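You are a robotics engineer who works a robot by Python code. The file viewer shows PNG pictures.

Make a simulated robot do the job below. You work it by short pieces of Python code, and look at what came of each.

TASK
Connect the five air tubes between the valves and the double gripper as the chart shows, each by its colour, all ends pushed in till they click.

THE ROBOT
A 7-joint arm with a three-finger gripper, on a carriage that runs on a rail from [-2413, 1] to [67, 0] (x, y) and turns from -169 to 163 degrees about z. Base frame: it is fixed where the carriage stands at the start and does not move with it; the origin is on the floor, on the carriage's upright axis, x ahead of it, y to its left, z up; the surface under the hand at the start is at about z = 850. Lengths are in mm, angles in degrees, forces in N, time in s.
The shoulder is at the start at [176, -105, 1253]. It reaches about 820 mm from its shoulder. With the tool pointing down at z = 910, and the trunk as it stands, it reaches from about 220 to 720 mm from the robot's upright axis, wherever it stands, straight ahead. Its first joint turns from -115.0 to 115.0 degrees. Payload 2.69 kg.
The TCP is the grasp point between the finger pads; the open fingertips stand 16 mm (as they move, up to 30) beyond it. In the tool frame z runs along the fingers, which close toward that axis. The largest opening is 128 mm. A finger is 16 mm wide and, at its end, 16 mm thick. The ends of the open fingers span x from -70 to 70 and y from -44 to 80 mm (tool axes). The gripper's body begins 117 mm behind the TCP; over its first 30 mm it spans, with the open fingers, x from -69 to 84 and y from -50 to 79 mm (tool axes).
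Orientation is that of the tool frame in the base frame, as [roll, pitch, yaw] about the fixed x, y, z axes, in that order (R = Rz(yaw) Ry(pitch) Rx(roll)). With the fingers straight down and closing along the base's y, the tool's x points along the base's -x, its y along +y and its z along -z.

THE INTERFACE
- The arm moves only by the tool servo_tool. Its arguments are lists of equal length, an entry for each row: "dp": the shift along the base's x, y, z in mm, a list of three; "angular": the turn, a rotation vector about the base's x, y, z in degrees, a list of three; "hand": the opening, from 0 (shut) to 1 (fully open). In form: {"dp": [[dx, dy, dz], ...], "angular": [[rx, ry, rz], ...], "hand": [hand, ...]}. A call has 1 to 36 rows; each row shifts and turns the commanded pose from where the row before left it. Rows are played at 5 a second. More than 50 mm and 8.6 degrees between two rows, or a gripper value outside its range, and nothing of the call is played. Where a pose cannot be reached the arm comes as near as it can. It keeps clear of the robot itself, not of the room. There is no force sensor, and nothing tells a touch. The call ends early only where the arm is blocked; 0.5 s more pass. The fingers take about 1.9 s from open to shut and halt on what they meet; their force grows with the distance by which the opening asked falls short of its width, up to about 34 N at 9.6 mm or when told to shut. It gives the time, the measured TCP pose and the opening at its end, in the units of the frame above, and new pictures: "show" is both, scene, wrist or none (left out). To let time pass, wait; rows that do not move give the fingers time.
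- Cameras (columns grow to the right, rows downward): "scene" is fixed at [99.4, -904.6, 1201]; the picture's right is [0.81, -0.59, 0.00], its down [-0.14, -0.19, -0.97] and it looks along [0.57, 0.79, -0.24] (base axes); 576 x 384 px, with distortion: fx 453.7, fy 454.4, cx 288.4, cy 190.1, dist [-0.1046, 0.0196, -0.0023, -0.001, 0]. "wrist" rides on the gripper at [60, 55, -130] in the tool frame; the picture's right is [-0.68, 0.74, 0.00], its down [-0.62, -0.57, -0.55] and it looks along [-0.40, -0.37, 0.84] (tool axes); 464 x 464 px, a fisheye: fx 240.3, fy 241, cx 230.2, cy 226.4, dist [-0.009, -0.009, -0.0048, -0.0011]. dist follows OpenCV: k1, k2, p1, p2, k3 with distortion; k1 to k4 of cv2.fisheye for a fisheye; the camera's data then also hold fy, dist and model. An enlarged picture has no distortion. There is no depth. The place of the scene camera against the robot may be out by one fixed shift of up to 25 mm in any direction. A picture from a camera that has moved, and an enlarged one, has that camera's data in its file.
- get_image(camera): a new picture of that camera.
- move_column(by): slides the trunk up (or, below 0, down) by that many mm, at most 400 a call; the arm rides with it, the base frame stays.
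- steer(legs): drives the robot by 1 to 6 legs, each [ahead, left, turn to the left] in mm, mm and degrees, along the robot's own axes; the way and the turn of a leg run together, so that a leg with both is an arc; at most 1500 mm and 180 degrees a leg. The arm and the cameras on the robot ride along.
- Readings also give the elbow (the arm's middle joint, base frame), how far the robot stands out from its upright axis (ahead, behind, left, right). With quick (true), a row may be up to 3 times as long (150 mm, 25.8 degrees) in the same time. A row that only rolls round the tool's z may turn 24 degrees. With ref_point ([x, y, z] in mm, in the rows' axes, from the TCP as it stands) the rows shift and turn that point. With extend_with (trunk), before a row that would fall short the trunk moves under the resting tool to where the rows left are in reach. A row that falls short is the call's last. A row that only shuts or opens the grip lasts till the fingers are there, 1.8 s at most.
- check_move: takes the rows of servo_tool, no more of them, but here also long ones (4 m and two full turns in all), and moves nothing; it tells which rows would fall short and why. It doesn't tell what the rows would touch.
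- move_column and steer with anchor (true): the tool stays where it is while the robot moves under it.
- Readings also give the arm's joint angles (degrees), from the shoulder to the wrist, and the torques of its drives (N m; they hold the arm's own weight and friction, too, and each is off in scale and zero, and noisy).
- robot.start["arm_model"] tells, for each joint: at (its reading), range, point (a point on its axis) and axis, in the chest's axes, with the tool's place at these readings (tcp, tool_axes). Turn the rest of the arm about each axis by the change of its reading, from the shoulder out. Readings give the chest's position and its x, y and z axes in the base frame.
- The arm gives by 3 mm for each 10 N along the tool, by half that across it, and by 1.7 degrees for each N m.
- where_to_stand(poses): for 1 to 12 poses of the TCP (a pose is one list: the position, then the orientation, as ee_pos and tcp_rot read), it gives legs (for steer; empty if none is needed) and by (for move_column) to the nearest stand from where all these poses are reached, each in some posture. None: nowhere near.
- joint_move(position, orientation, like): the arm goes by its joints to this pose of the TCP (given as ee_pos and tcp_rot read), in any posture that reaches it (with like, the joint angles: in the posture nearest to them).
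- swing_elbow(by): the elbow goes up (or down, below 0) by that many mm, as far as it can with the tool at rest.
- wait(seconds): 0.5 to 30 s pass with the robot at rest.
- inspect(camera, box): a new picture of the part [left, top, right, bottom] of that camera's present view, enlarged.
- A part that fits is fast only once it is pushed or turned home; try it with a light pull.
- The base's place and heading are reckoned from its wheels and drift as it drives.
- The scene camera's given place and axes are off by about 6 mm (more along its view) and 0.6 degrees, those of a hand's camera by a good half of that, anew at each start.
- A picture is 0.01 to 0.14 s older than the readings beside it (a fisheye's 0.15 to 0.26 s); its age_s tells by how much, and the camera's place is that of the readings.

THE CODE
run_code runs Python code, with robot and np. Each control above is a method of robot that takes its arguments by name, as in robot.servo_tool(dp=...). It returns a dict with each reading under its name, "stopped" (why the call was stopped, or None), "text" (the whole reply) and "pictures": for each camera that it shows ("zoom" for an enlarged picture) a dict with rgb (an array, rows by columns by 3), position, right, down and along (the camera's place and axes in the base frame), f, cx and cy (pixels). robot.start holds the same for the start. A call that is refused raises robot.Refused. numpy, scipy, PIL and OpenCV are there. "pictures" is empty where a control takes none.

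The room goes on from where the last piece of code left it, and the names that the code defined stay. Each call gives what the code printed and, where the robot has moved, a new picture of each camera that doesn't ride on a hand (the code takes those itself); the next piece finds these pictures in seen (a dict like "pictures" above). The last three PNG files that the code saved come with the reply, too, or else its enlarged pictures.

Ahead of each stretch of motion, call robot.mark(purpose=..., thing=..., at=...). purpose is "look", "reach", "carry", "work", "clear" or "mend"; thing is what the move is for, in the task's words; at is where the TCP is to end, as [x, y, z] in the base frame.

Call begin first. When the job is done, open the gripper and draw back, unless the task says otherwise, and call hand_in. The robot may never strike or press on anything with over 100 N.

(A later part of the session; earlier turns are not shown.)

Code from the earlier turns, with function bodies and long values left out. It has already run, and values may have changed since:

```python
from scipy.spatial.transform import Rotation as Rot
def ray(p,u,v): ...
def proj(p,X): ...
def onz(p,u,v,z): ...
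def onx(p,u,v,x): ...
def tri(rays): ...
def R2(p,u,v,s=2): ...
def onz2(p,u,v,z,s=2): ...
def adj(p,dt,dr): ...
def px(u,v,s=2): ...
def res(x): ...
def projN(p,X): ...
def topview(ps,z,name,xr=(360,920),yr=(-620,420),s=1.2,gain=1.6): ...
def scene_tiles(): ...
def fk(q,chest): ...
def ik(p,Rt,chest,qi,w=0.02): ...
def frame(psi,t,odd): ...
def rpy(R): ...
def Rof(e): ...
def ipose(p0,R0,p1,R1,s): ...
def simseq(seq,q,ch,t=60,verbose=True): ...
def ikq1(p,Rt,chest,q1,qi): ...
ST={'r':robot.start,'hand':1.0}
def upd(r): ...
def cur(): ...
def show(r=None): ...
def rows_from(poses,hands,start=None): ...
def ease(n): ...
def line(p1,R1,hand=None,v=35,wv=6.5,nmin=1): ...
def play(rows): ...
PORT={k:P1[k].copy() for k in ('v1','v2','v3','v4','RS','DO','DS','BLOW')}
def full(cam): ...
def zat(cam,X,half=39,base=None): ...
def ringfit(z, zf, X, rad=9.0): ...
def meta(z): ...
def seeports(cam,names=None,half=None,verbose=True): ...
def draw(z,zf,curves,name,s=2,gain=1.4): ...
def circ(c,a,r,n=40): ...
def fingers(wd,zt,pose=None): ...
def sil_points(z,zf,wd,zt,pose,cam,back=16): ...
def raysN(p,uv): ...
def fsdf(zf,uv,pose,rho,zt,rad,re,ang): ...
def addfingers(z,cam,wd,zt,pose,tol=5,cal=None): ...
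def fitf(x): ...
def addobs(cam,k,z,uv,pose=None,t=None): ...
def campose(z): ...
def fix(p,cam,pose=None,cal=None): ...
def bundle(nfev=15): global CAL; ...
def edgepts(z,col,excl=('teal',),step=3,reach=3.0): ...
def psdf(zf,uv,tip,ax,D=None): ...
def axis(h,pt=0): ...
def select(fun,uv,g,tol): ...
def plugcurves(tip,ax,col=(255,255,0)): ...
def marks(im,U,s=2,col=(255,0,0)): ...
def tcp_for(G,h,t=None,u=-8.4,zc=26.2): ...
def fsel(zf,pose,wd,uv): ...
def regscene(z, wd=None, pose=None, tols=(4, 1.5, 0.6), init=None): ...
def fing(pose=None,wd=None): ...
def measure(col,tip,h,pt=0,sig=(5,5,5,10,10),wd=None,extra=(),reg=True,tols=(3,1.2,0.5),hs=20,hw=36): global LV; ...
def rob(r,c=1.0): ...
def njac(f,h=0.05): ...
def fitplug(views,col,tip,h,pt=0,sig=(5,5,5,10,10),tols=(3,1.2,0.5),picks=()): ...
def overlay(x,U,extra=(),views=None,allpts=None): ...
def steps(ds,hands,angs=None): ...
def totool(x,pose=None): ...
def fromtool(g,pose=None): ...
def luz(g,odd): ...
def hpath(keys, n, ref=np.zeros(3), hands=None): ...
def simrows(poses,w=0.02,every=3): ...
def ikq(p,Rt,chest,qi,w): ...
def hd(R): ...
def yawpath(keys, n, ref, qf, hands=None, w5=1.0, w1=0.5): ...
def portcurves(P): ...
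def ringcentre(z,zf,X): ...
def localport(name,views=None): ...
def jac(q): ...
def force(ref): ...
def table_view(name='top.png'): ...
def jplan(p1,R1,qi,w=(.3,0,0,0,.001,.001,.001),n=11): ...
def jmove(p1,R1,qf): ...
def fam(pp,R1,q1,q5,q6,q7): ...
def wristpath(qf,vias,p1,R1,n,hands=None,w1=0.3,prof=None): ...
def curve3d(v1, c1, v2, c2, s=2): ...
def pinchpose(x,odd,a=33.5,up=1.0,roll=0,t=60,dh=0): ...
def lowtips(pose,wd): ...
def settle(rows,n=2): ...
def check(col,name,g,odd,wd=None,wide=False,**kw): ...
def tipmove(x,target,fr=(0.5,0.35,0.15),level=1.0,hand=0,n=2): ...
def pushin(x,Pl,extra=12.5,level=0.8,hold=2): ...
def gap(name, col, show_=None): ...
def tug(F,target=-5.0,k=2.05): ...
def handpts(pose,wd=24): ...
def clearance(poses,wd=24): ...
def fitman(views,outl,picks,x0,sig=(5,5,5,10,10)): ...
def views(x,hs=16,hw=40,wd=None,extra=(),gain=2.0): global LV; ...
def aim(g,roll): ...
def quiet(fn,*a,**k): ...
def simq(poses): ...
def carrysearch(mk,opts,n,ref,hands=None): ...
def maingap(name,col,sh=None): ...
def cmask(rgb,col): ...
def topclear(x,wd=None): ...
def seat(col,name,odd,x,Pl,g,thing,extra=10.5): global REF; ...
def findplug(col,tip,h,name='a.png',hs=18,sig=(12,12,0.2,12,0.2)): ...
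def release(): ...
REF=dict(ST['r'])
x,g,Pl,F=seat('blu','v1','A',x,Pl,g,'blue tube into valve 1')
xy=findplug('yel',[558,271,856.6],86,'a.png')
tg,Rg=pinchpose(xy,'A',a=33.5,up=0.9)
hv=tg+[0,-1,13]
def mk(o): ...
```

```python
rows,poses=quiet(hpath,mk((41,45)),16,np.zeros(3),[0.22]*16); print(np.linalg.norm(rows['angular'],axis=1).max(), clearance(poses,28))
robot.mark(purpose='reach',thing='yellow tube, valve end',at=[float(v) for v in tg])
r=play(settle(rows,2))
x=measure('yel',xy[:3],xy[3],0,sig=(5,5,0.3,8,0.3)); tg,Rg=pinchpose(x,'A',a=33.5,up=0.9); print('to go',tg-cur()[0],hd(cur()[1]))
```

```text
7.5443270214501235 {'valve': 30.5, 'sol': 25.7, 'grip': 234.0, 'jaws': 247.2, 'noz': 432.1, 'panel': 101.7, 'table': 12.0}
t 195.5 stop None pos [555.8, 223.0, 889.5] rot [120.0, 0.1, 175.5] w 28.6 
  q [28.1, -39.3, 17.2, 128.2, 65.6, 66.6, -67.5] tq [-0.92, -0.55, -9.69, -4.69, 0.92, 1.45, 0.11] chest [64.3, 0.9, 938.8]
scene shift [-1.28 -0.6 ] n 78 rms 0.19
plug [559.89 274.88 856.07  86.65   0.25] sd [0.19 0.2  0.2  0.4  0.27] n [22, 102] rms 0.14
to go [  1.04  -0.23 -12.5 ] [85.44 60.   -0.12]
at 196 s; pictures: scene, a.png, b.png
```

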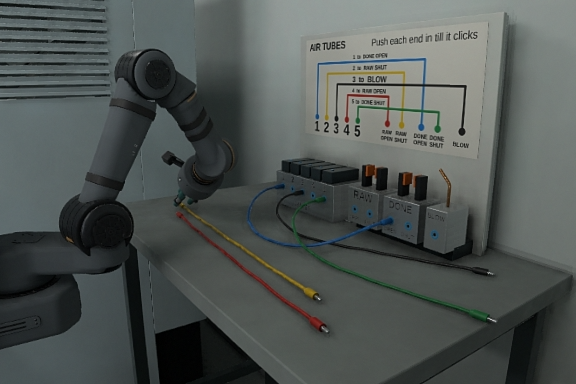

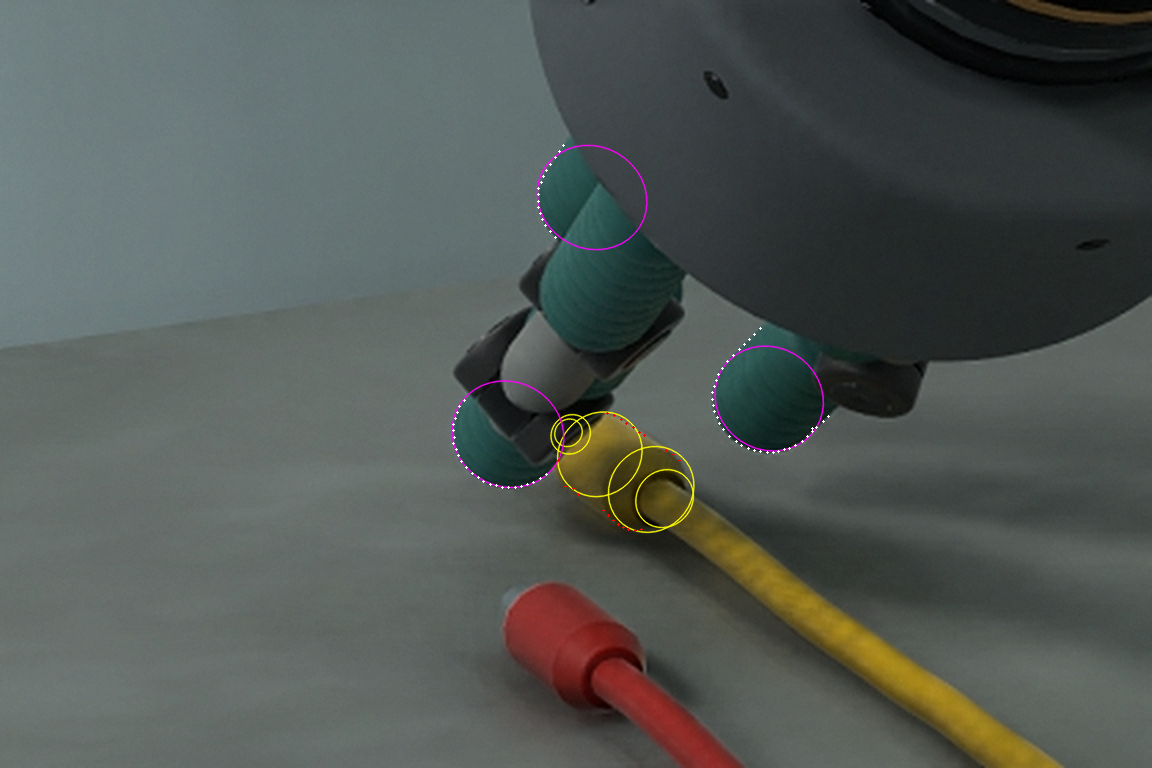

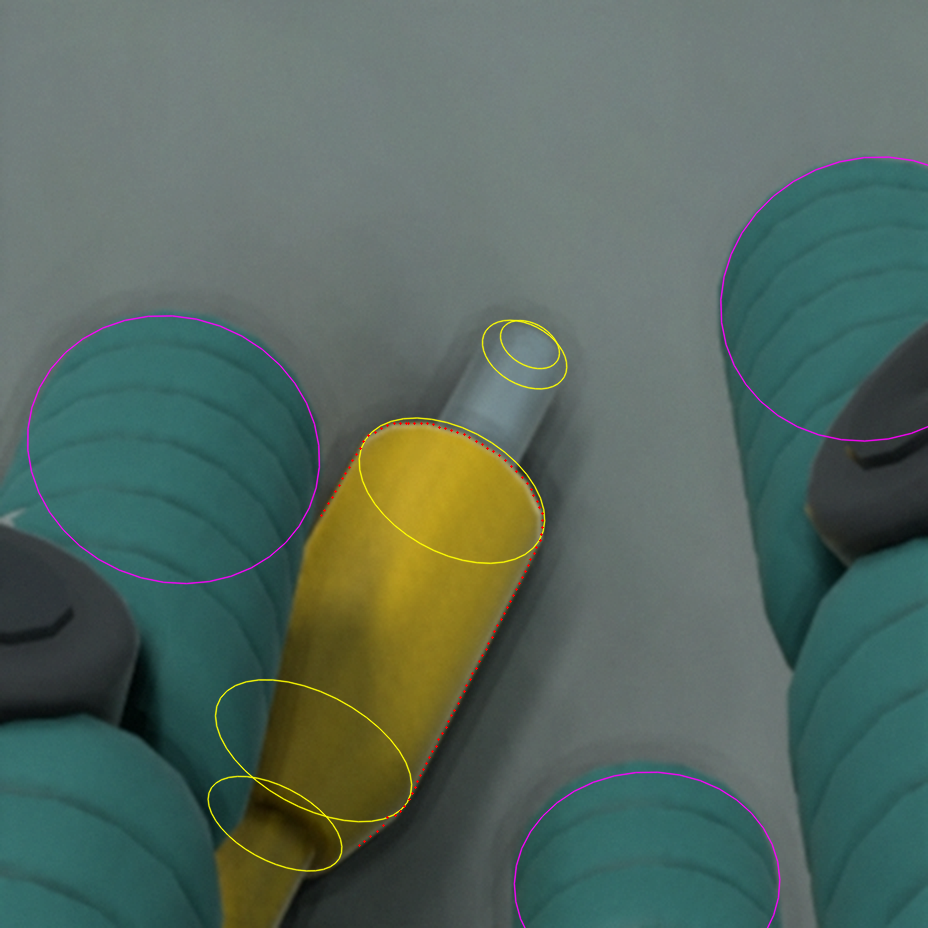

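```python
def pinch(tg,Rg,col,x,odd,meas=True,down=0.7):
    global REF
    d=tg-cur()[0]; w=np.degrees(Rot.from_matrix(Rg@cur()[1].T).as_rotvec()); REF=dict(ST['r']); z=[0,0,0]
    play(settle(steps([[.6*d[0],.6*d[1],d[2]*.43],[.4*d[0],.4*d[1],d[2]*.43],[0,0,d[2]*.14-down],z,z],[0.22,0.22,22/128,22/128,0],[w*.6,w*.4,z,z,z]),2))
    force(REF)
    if meas:
        x=measure(col,x[:3],x[3],0,wd=ST['r']['gripper_width']-0.7); g=totool(x); luz(g,odd); return x,g
x,g=pinch(tg,Rg,'yel',x,'A',down=0.9)
```

```text
t 201.9 stop None pos [556.6, 222.6, 878.7] rot [120.0, 0.0, 176.2] w 15.0 
  q [28.3, -39.2, 19.9, 127.8, 66.1, 67.3, -70.5] tq [-1.29, -1.67, -8.7, -2.82, 0.21, 0.88, 0.08] chest [64.1, 0.7, 938.8]
push force (N) [-1.9  0.4 -3.3]
scene shift [-3.1   0.23] n 35 rms 0.26
plug [560.81 275.22 857.04  83.91  -1.14] sd [0.38 0.56 1.17 0.5  1.68] n [10, 84] rms 0.14
in hand (l,u,z): tip [-0.71  7.63 56.54] yaw -2.3 angle to fingers 28.9 at a=33.5 [ 0.62 -8.53 27.22]
at 202 s; pictures: scene, a.png, b.png
```

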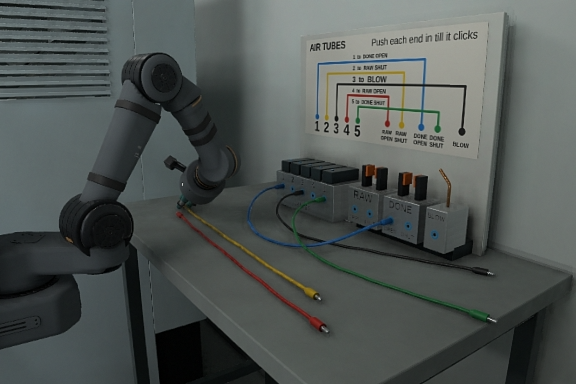

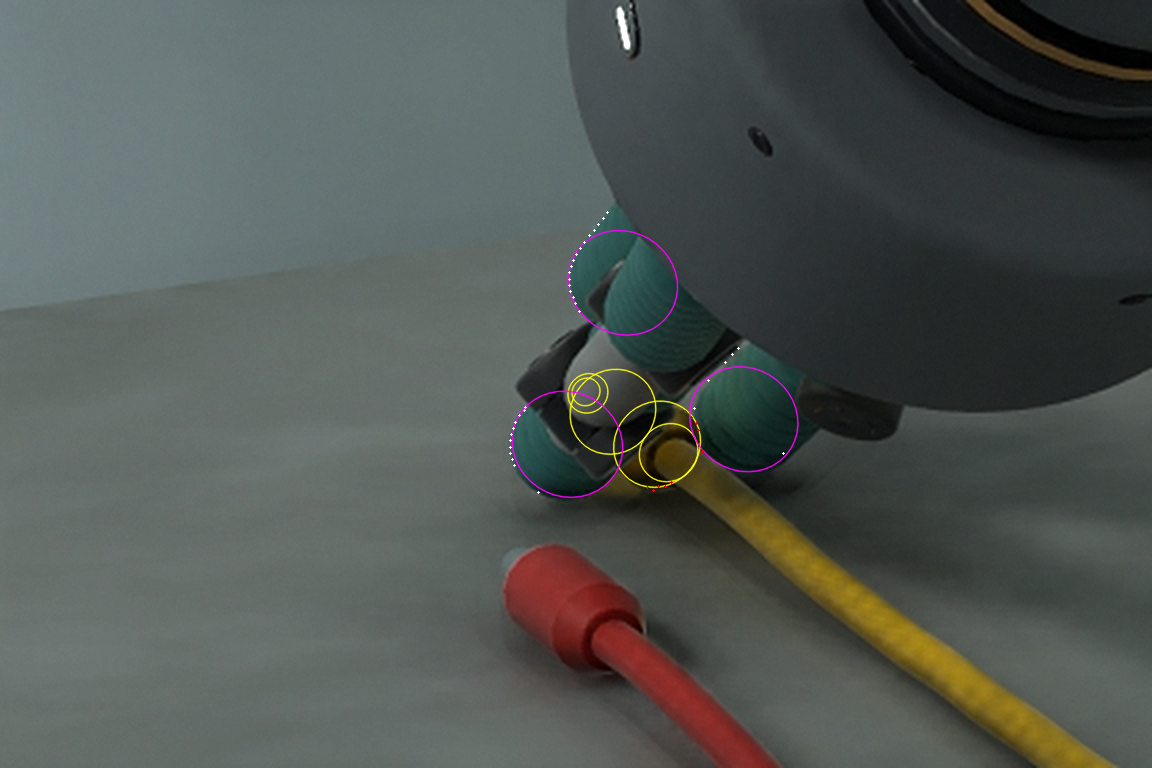

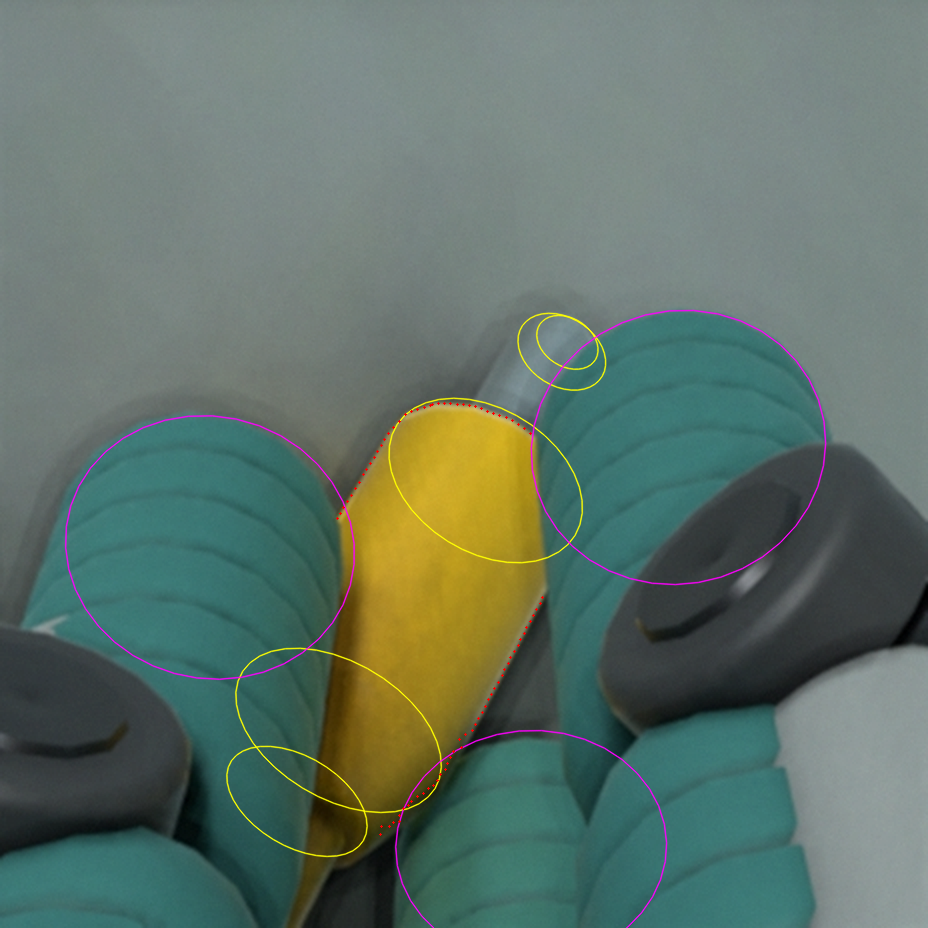

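```python
g=(np.array([-0.7,7.4,57.0]),np.array([-0.03,.49,.87])); g=(g[0],g[1]/np.linalg.norm(g[1]))
h1,t1=aim(g,0); print(h1,t1); P=PORT['v2']
def mk(o):
    tm=o
    return [([570,270,888],82,57,0),([640,205,928],58,tm+3,0),([715,115,932],28,tm,0),([768,79,914],7,(tm+t1)/2+3,0),(P-[12,0,-1],h1,t1,0)]
rows,poses=carrysearch(mk,[50,46,42,38,34],18,g[0],[0]*18)
Q,em,marg,step=simq(poses); cl=clearance(poses,16)
if Q[-1][5]<0 and Q[-1][4]>20 and min(cl.values())>8 and np.linalg.norm(rows['angular'],axis=1).max()<8.6:
    robot.mark(purpose='carry',thing='yellow tube, valve end to valve 2',at=[float(v) for v in poses[-1][0]])
    r=play(settle(rows,2))
    x,g,Pl=check('yel','v2',g,'A',wide=True)
```

```text
1.7209398003637701 60.61098853367962
50 [-42.  50.   9. 130. 148.  24. -77.] err 0.1 margin 8 step 34 every row is in reach
46 [  6. -27.   5. 136.  48. -29.  69.] err 0.0 margin 9 step 15 every row is in reach
42 [ -2. -14.   3. 138.  38. -28.  75.] err 0.0 margin 9 step 14 every row is in reach
38 [ -7.  -4.   3. 138.  29. -26.  81.] err 0.0 margin 9 step 15 every row is in reach
34 [-12.   3.   3. 138.  22. -26.  85.] err 0.0 margin 9 step 17 every row is in reach
best 42 {'valve': 29.3, 'sol': 33.2, 'grip': 195.9, 'jaws': 210.8, 'noz': 393.6, 'panel': 107.8, 'table': 19.1} max 6.9
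t 213.4 stop None pos [744.1, 72.9, 926.6] rot [119.6, 0.1, 92.1] w 15.0 
  q [-0.5, -15.4, 3.6, 137.2, 38.6, -27.4, 74.5] tq [-1.06, -0.4, -8.78, -6.48, -0.21, -1.48, 0.02] chest [64.2, 1.0, 939.3]
scene shift [-0.26  1.13] n 110 rms 0.29
plug [797.19  73.96 905.54  -0.34   0.39] sd [0.12 0.22 0.24 0.54 0.58] n [37, 64] rms 0.17
in hand (l,u,z): tip [-0.85  7.91 56.57] yaw -2.4 angle to fingers 30.0 at a=33.5 [ 0.58 -8.82 27.58]
  ring [0.   0.5  0.92] 90 8.75
  ring [0.   1.66 0.73] 70 8.76
port v2 [808.64  74.9  905.21] miss [0.2, 0.19]
tip-port [-11.45  -0.94   0.33] heading, pitch [-0.34  0.39]
at 213 s; pictures: scene, a.png, b.png
```

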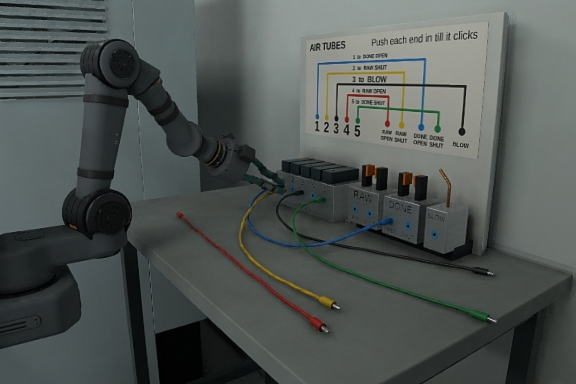

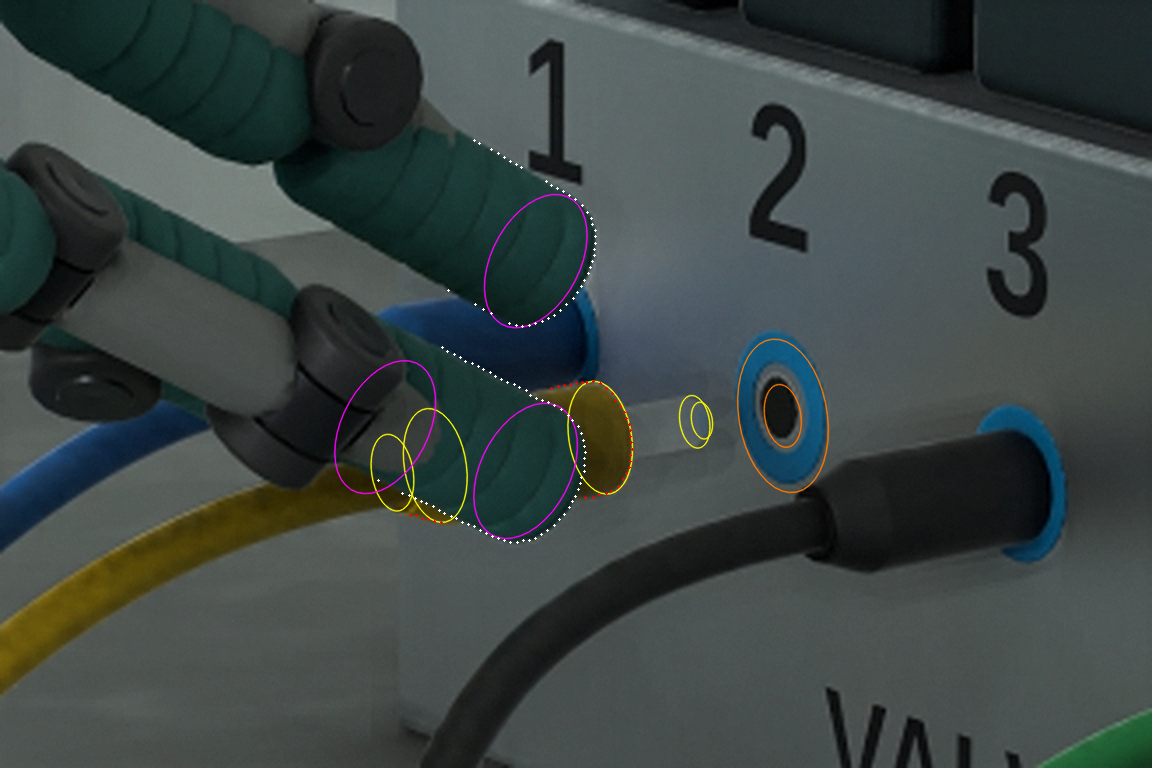

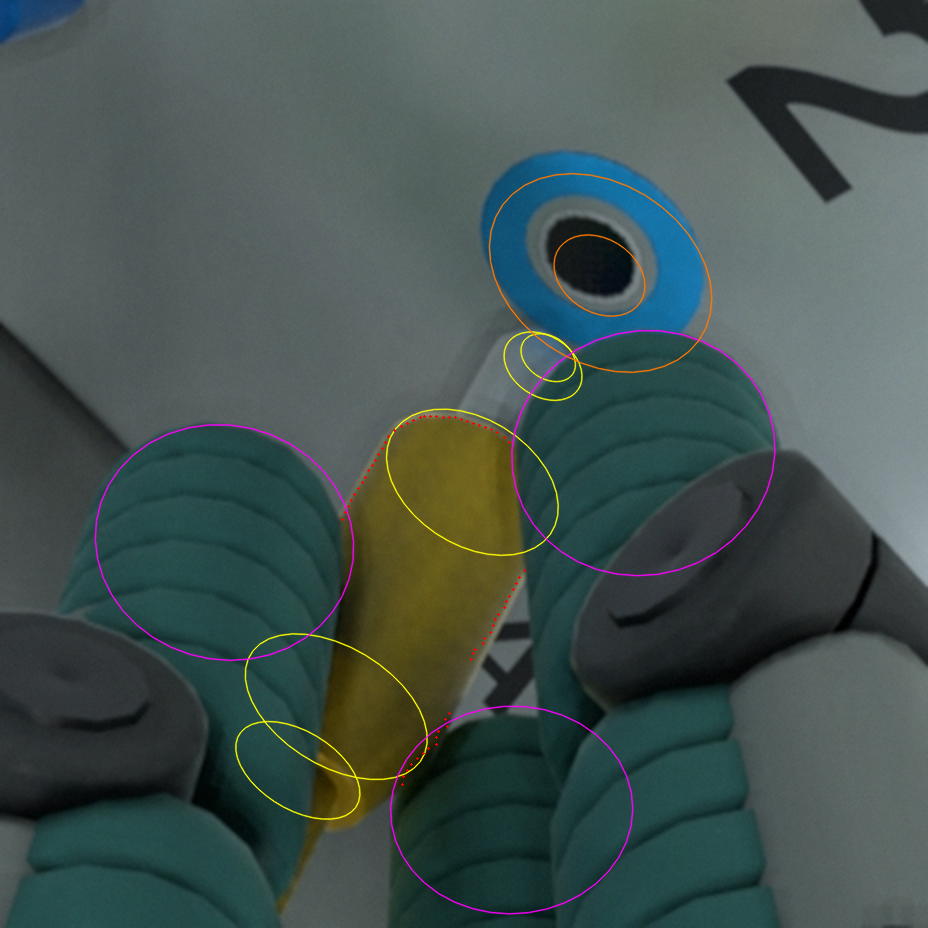

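```python
x,g,Pl,F=seat('yel','v2','A',x,Pl,g,'yellow tube into valve 2')
```

```text
t 216.5 stop None pos [751.7, 73.9, 926.9] rot [120.0, -0.1, 92.0] w 15.0 
  q [-0.6, -14.7, 5.0, 134.7, 38.5, -25.4, 73.3] tq [-0.42, -1.28, -8.9, -5.99, -0.24, -1.63, 0.11] chest [64.3, 0.9, 939.3]
scene shift [-1.2   1.01] n 116 rms 0.30
plug [804.64  74.86 905.09  -0.59  -0.53] sd [0.11 0.21 0.25 0.5  0.57] n [38, 61] rms 0.17
in hand (l,u,z): tip [-0.92  7.59 56.75] yaw -2.6 angle to fingers 29.5 at a=33.5 [ 0.6  -8.88 27.62]
  ring [0.   2.07 0.48] 78 8.77
  ring [0.   0.6  0.14] 47 8.8
port v2 [807.28  74.34 905.55] miss [0.04, 0.03]
tip-port [-2.64  0.53 -0.45] heading, pitch [-0.59 -0.53]
top finger clear 3.9
t 218.7 stop None pos [768.2, 73.2, 926.7] rot [120.6, -0.1, 92.5] w 15.0 
  q [0.4, -14.4, 8.3, 129.9, 36.8, -22.5, 72.1] tq [0.54, 0.46, -9.03, -11.89, -0.64, -3.97, 0.02] chest [61.0, -0.1, 939.2]
push force (N) [20.8  0.5 -1.7]
gap pressed [(-1.38, 0.75), (-0.07, 1.3), (5.48, 0.76)]
t 219.7 stop None pos [769.1, 73.0, 924.4] rot [119.4, 0.1, 92.5] w 15.0 
  q [1.0, -15.8, 7.9, 131.7, 36.4, -25.8, 74.6] tq [0.07, -1.18, -8.4, -5.16, -0.21, -1.07, 0.03] chest [64.1, 0.7, 938.7]
push force (N) [-1.4 -0.5 -1.3]
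gap pulled [(-1.38, 0.84), (-0.07, 1.22), (5.58, 0.69), (5.68, 0.69)]
at 220 s; pictures: scene, a.png, b.png, c.png
```

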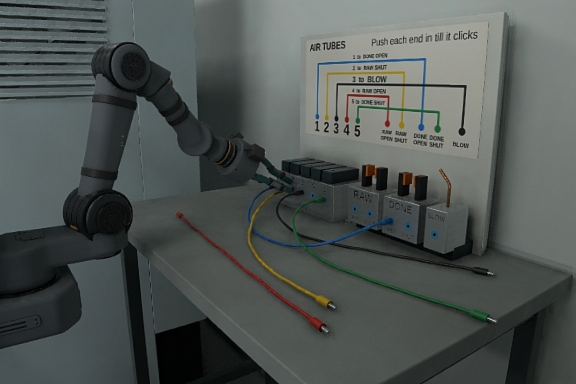

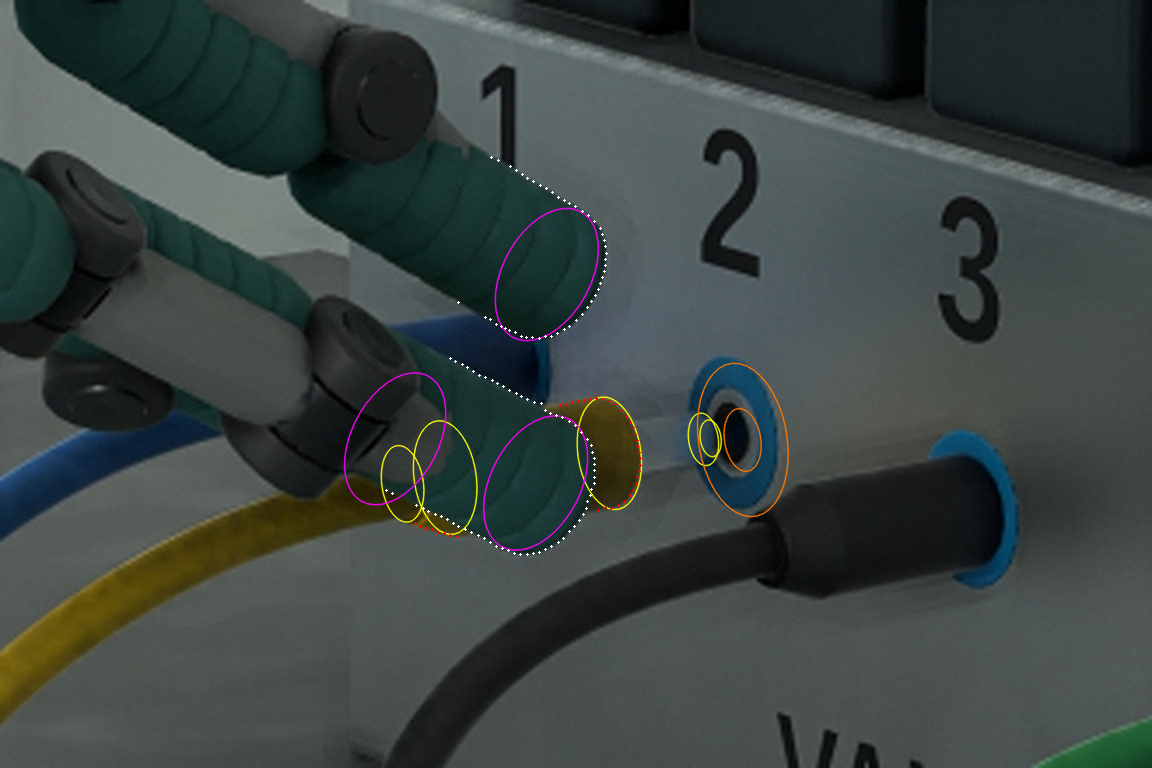

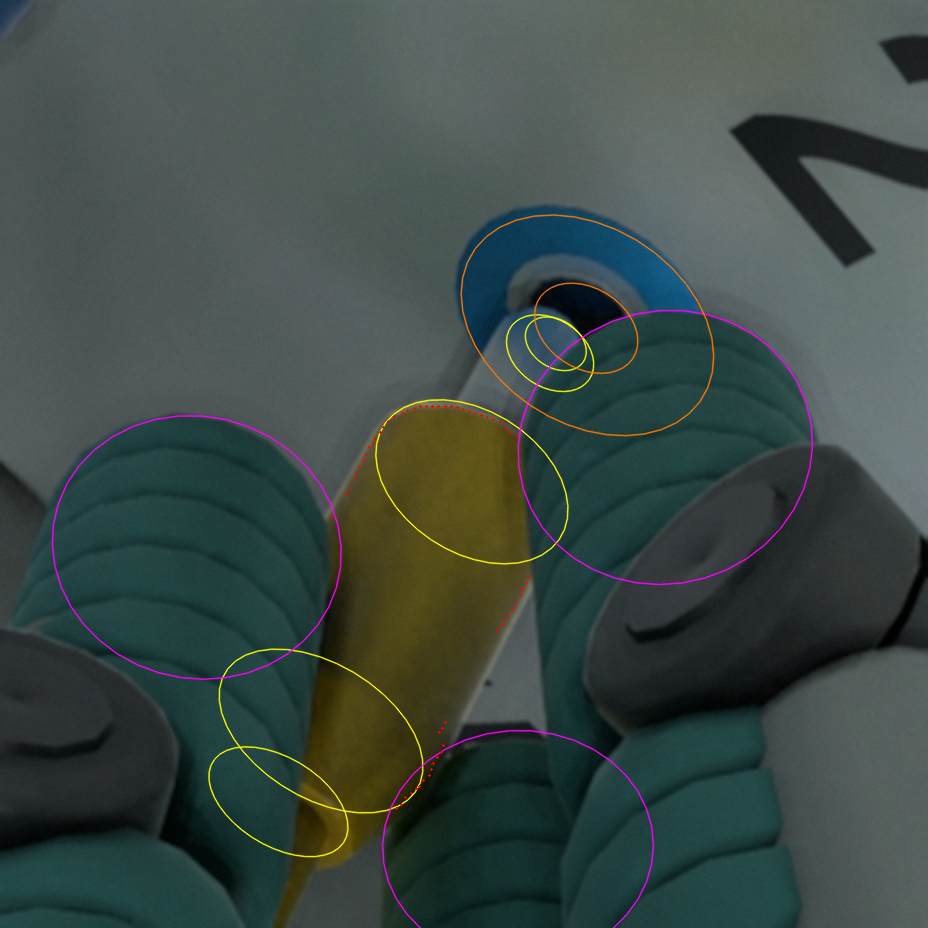

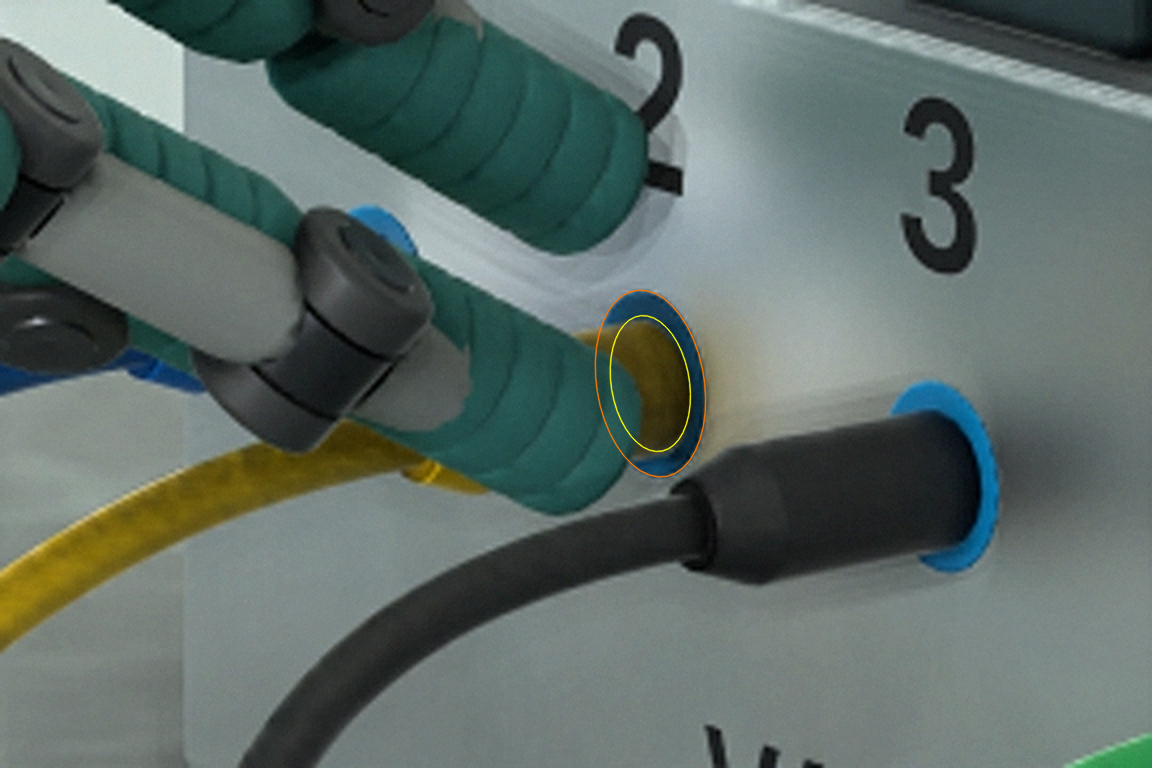

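```python
play(settle(steps([[-1.6,0,0]],[0]),1)); force(REF); print(gap('v2','yel','c.png'))
xr=findplug('red',[521,194,856.6],85,'b.png')
```

```text
t 222.2 stop None pos [769.0, 73.0, 924.2] rot [119.2, 0.1, 92.5] w 15.0 
  q [1.1, -16.0, 7.8, 132.1, 36.3, -26.5, 75.1] tq [-0.55, -1.75, -8.17, -3.39, -0.11, -0.3, 0.07] chest [64.5, 0.8, 938.7]
push force (N) [-7.2 -0.2 -1.3]
[(-1.38, 0.9), (0.03, 1.1), (1.83, 0.33), (5.78, 0.71)]
plug [521.29 194.01 856.58  84.77  -0.08] sd [0.38 0.79 0.2  0.59 0.19] n [50] rms 0.16
at 223 s; pictures: scene, c.png, b.png
```

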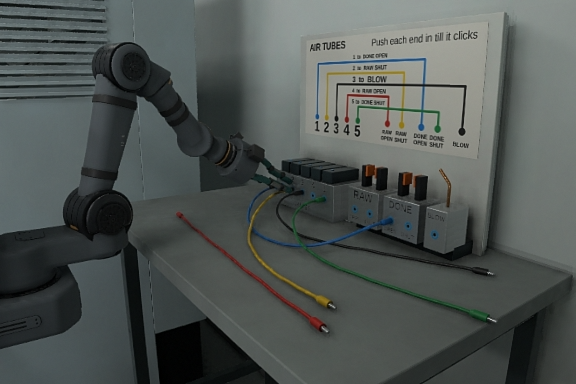

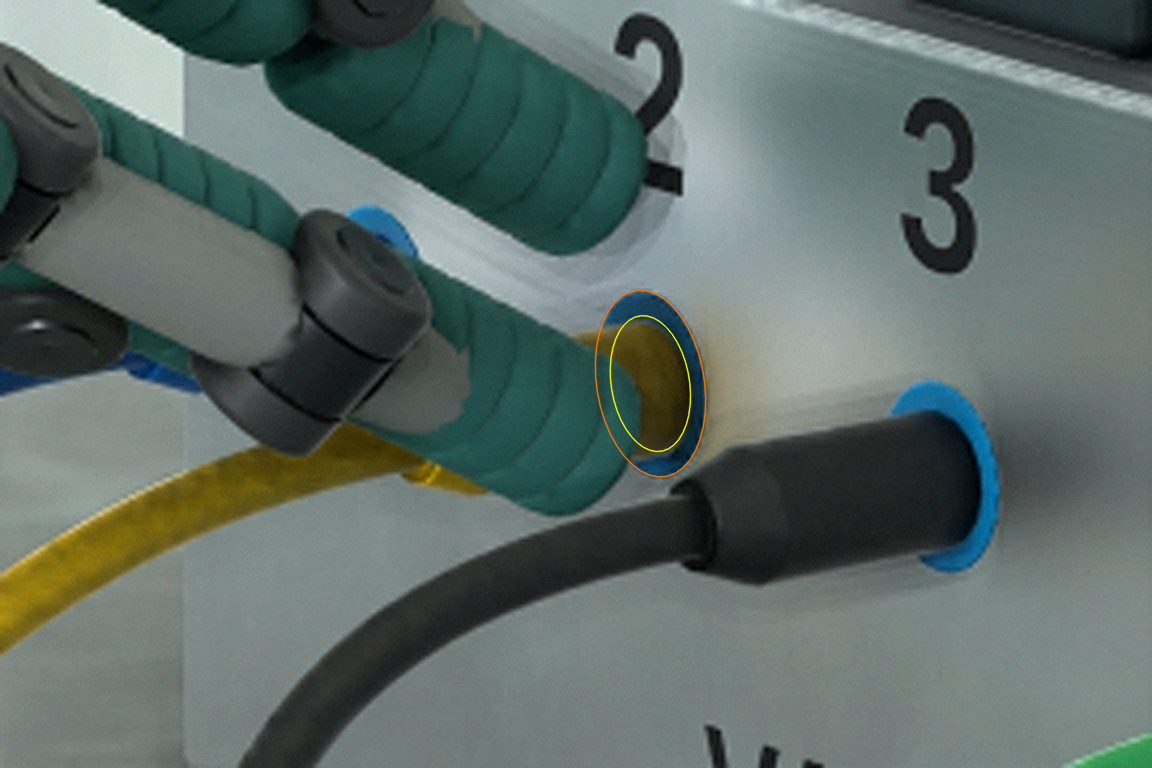

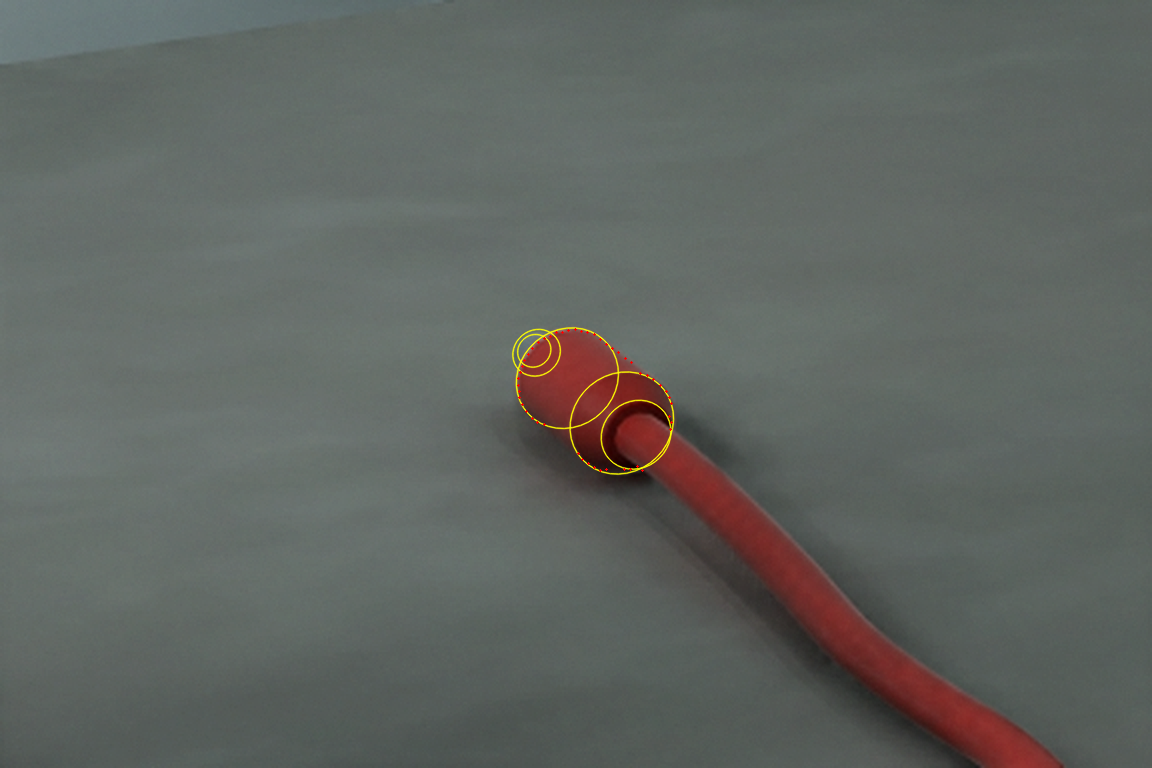

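```python
robot.mark(purpose='clear',thing='yellow tube at valve 2',at=[float(v) for v in cur()[0]+[-12,0,23]])
release()
tg,Rg=pinchpose(xr+[-0.5,-0.8,-0.3,0,0],'A',a=33.5,up=0.9); print(tg,hd(Rg))
hv=tg+[0,0,13]
def mk(o):
    tm,hm=o
    return [([700,88,966],hm*.45,(tm+60)/2,0),([620,115,955],hm,tm,0),([535,138,915],77,55,0),(hv,xr[3],60,0)]
for o in [(52,45),(46,45),(42,45),(38,45),(34,45),(28,45)]:
    rows,poses=quiet(hpath,mk(o),16,np.zeros(3),[0.22]*16); Q,em,marg,step=simq(poses); print(o,np.round(Q[-1]),round(em,1),round(marg),round(step),'q6',np.round(Q[::2,5]),'q5',np.round(Q[::2,4]),'q4',np.round(Q[:,3].max()), robot.check_move(**rows)['text'][:80])
```

```text
t 224.6 stop None pos [750.5, 73.0, 949.2] rot [119.6, -0.1, 92.6] w 28.3 
  q [-2.2, -11.5, 1.8, 132.7, 39.5, -20.0, 67.5] tq [-1.02, -0.68, -8.14, -6.56, -0.16, -1.55, 0.06] chest [64.3, -1.0, 937.3]
[516.03 141.24 877.21] [84.77 60.   -0.  ]
(52, 45) [ 80. -90.  27. 110.  59.  70. -59.] 0.1 14 21 q6 [-20. -10.  -1.   9.  24.  38.  52.  62.  70.] q5 [40. 32. 25. 43. 55. 60. 59. 57. 59.] q4 133.0 every row is in reach
(46, 45) [ 57. -64.  18. 126.  61.  70. -68.] 0.0 13 15 q6 [-20.  -7.   7.  20.  31.  41.  52.  62.  70.] q5 [40. 33. 30. 33. 37. 49. 58. 60. 61.] q4 133.0 every row is in reach
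(42, 45) [ 49. -53.  15. 131.  60.  71. -71.] 0.0 11 16 q6 [-20.  -5.  12.  27.  39.  45.  54.  64.  71.] q5 [40. 33. 29. 27. 27. 41. 55. 59. 60.] q4 133.0 every row is in reach
(38, 45) [ 43. -44.  13. 134.  58.  72. -73.] 0.0 11 17 q6 [-20.  -2.  17.  34.  47.  49.  56.  66.  72.] q5 [40. 33. 26. 21. 19. 33. 52. 57. 58.] q4 134.0 every row is in reach
(34, 45) [ 38. -37.  12. 137.  56.  74. -75.] 0.0 10 18 q6 [-20.  -0.  21.  41.  54.  53.  58.  67.  74.] q5 [40. 33. 23. 16. 12. 26. 48. 55. 56.] q4 137.0 every row is in reach
(28, 45) [ 32. -29.  11. 139.  54.  75. -76.] 0.0 8 20 q6 [-20.   3.  27.  49.  63.  59.  60.  69.  75.] q5 [40. 31. 19.  8.  3. 18. 43. 53. 54.] q4 139.0 every row is in reach
at 225 s; pictures: scene
```

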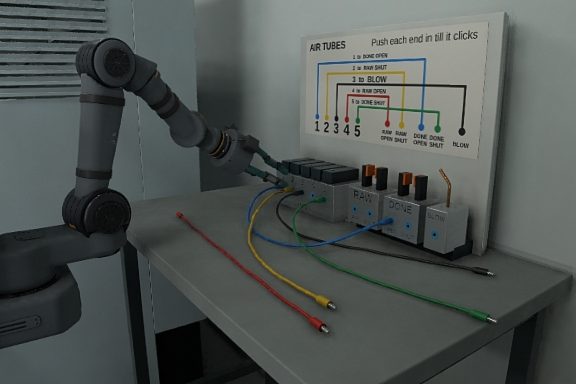

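```python
rows,poses=quiet(hpath,mk((41,45)),16,np.zeros(3),[0.22]*16); print(np.linalg.norm(rows['angular'],axis=1).max(), clearance(poses,28))
robot.mark(purpose='reach',thing='red tube, valve end',at=[float(v) for v in tg])
r=play(settle(rows,2))
x=measure('red',xr[:3],xr[3],0,sig=(5,5,0.3,8,0.3)); tg,Rg=pinchpose(x,'A',a=33.5,up=0.9); print('to go',tg-cur()[0],hd(cur()[1]))
```

```text
7.18476174488235 {'valve': 33.0, 'sol': 29.0, 'grip': 192.4, 'jaws': 206.3, 'noz': 391.8, 'panel': 105.0, 'table': 11.7}
t 228.3 stop None pos [519.4, 139.7, 889.2] rot [120.1, 0.4, 174.7] w 28.3 
  q [50.8, -54.9, 16.5, 129.7, 59.9, 70.8, -70.7] tq [-1.06, -0.55, -9.53, -4.48, 0.91, 1.35, 0.1] chest [64.3, -0.9, 937.4]
scene shift [-1.63 -0.91] n 70 rms 0.12
plug [518.46 192.63 856.53  85.41   0.  ] sd [0.2  0.2  0.21 0.41 0.26] n [24, 91] rms 0.11
to go [ -5.12   0.91 -11.75] [84.47 59.9  -0.46]
at 228 s; pictures: scene, a.png, b.png
```

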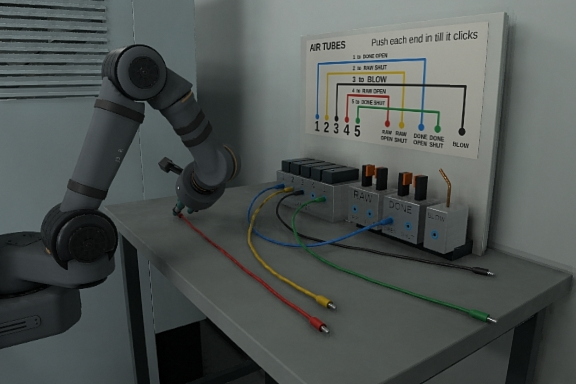

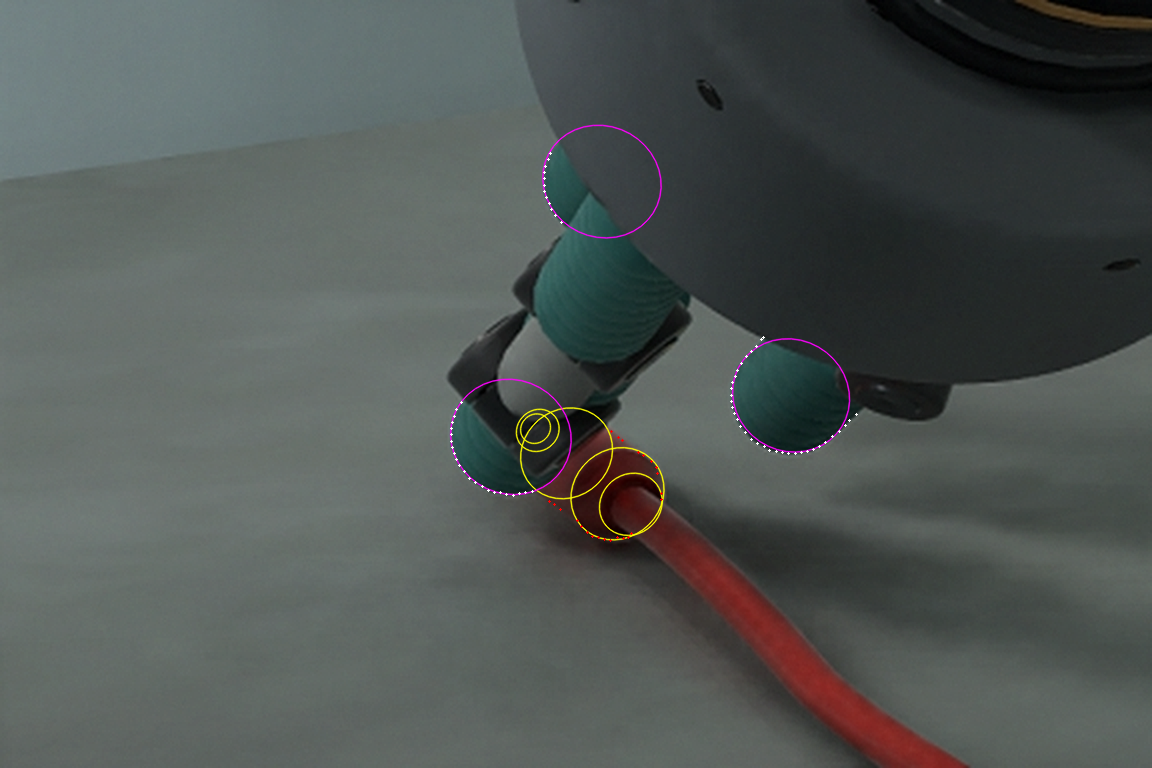

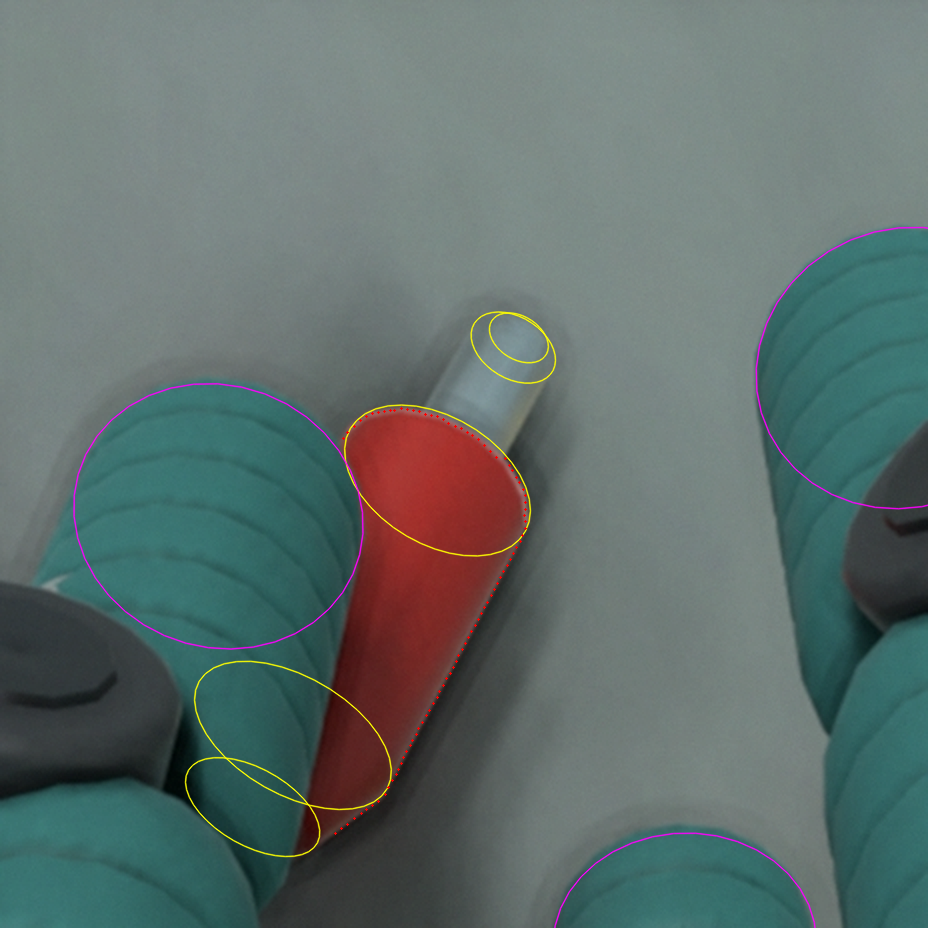

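```python
x,g=pinch(tg,Rg,'red',x,'A',down=1.0)
```

```text
t 234.7 stop None pos [513.8, 140.2, 877.4] rot [120.0, 0.0, 175.2] w 15.3 
  q [50.9, -55.2, 18.2, 131.0, 61.2, 70.6, -73.6] tq [-1.38, -1.59, -7.74, -2.82, 0.13, 0.66, 0.11] chest [64.2, -1.3, 937.4]
push force (N) [-1.6  0.9 -4. ]
scene shift [-2.44 -2.53] n 34 rms 0.30
plug [517.92 191.45 857.21  83.79  -0.56] sd [0.62 1.53 1.68 1.08 2.32] n [0, 79] rms 0.09
in hand (l,u,z): tip [ 0.19  8.22 54.62] yaw -1.4 angle to fingers 29.4 at a=33.5 [ 1.01 -8.24 25.46]
at 235 s; pictures: scene, a.png, b.png
```

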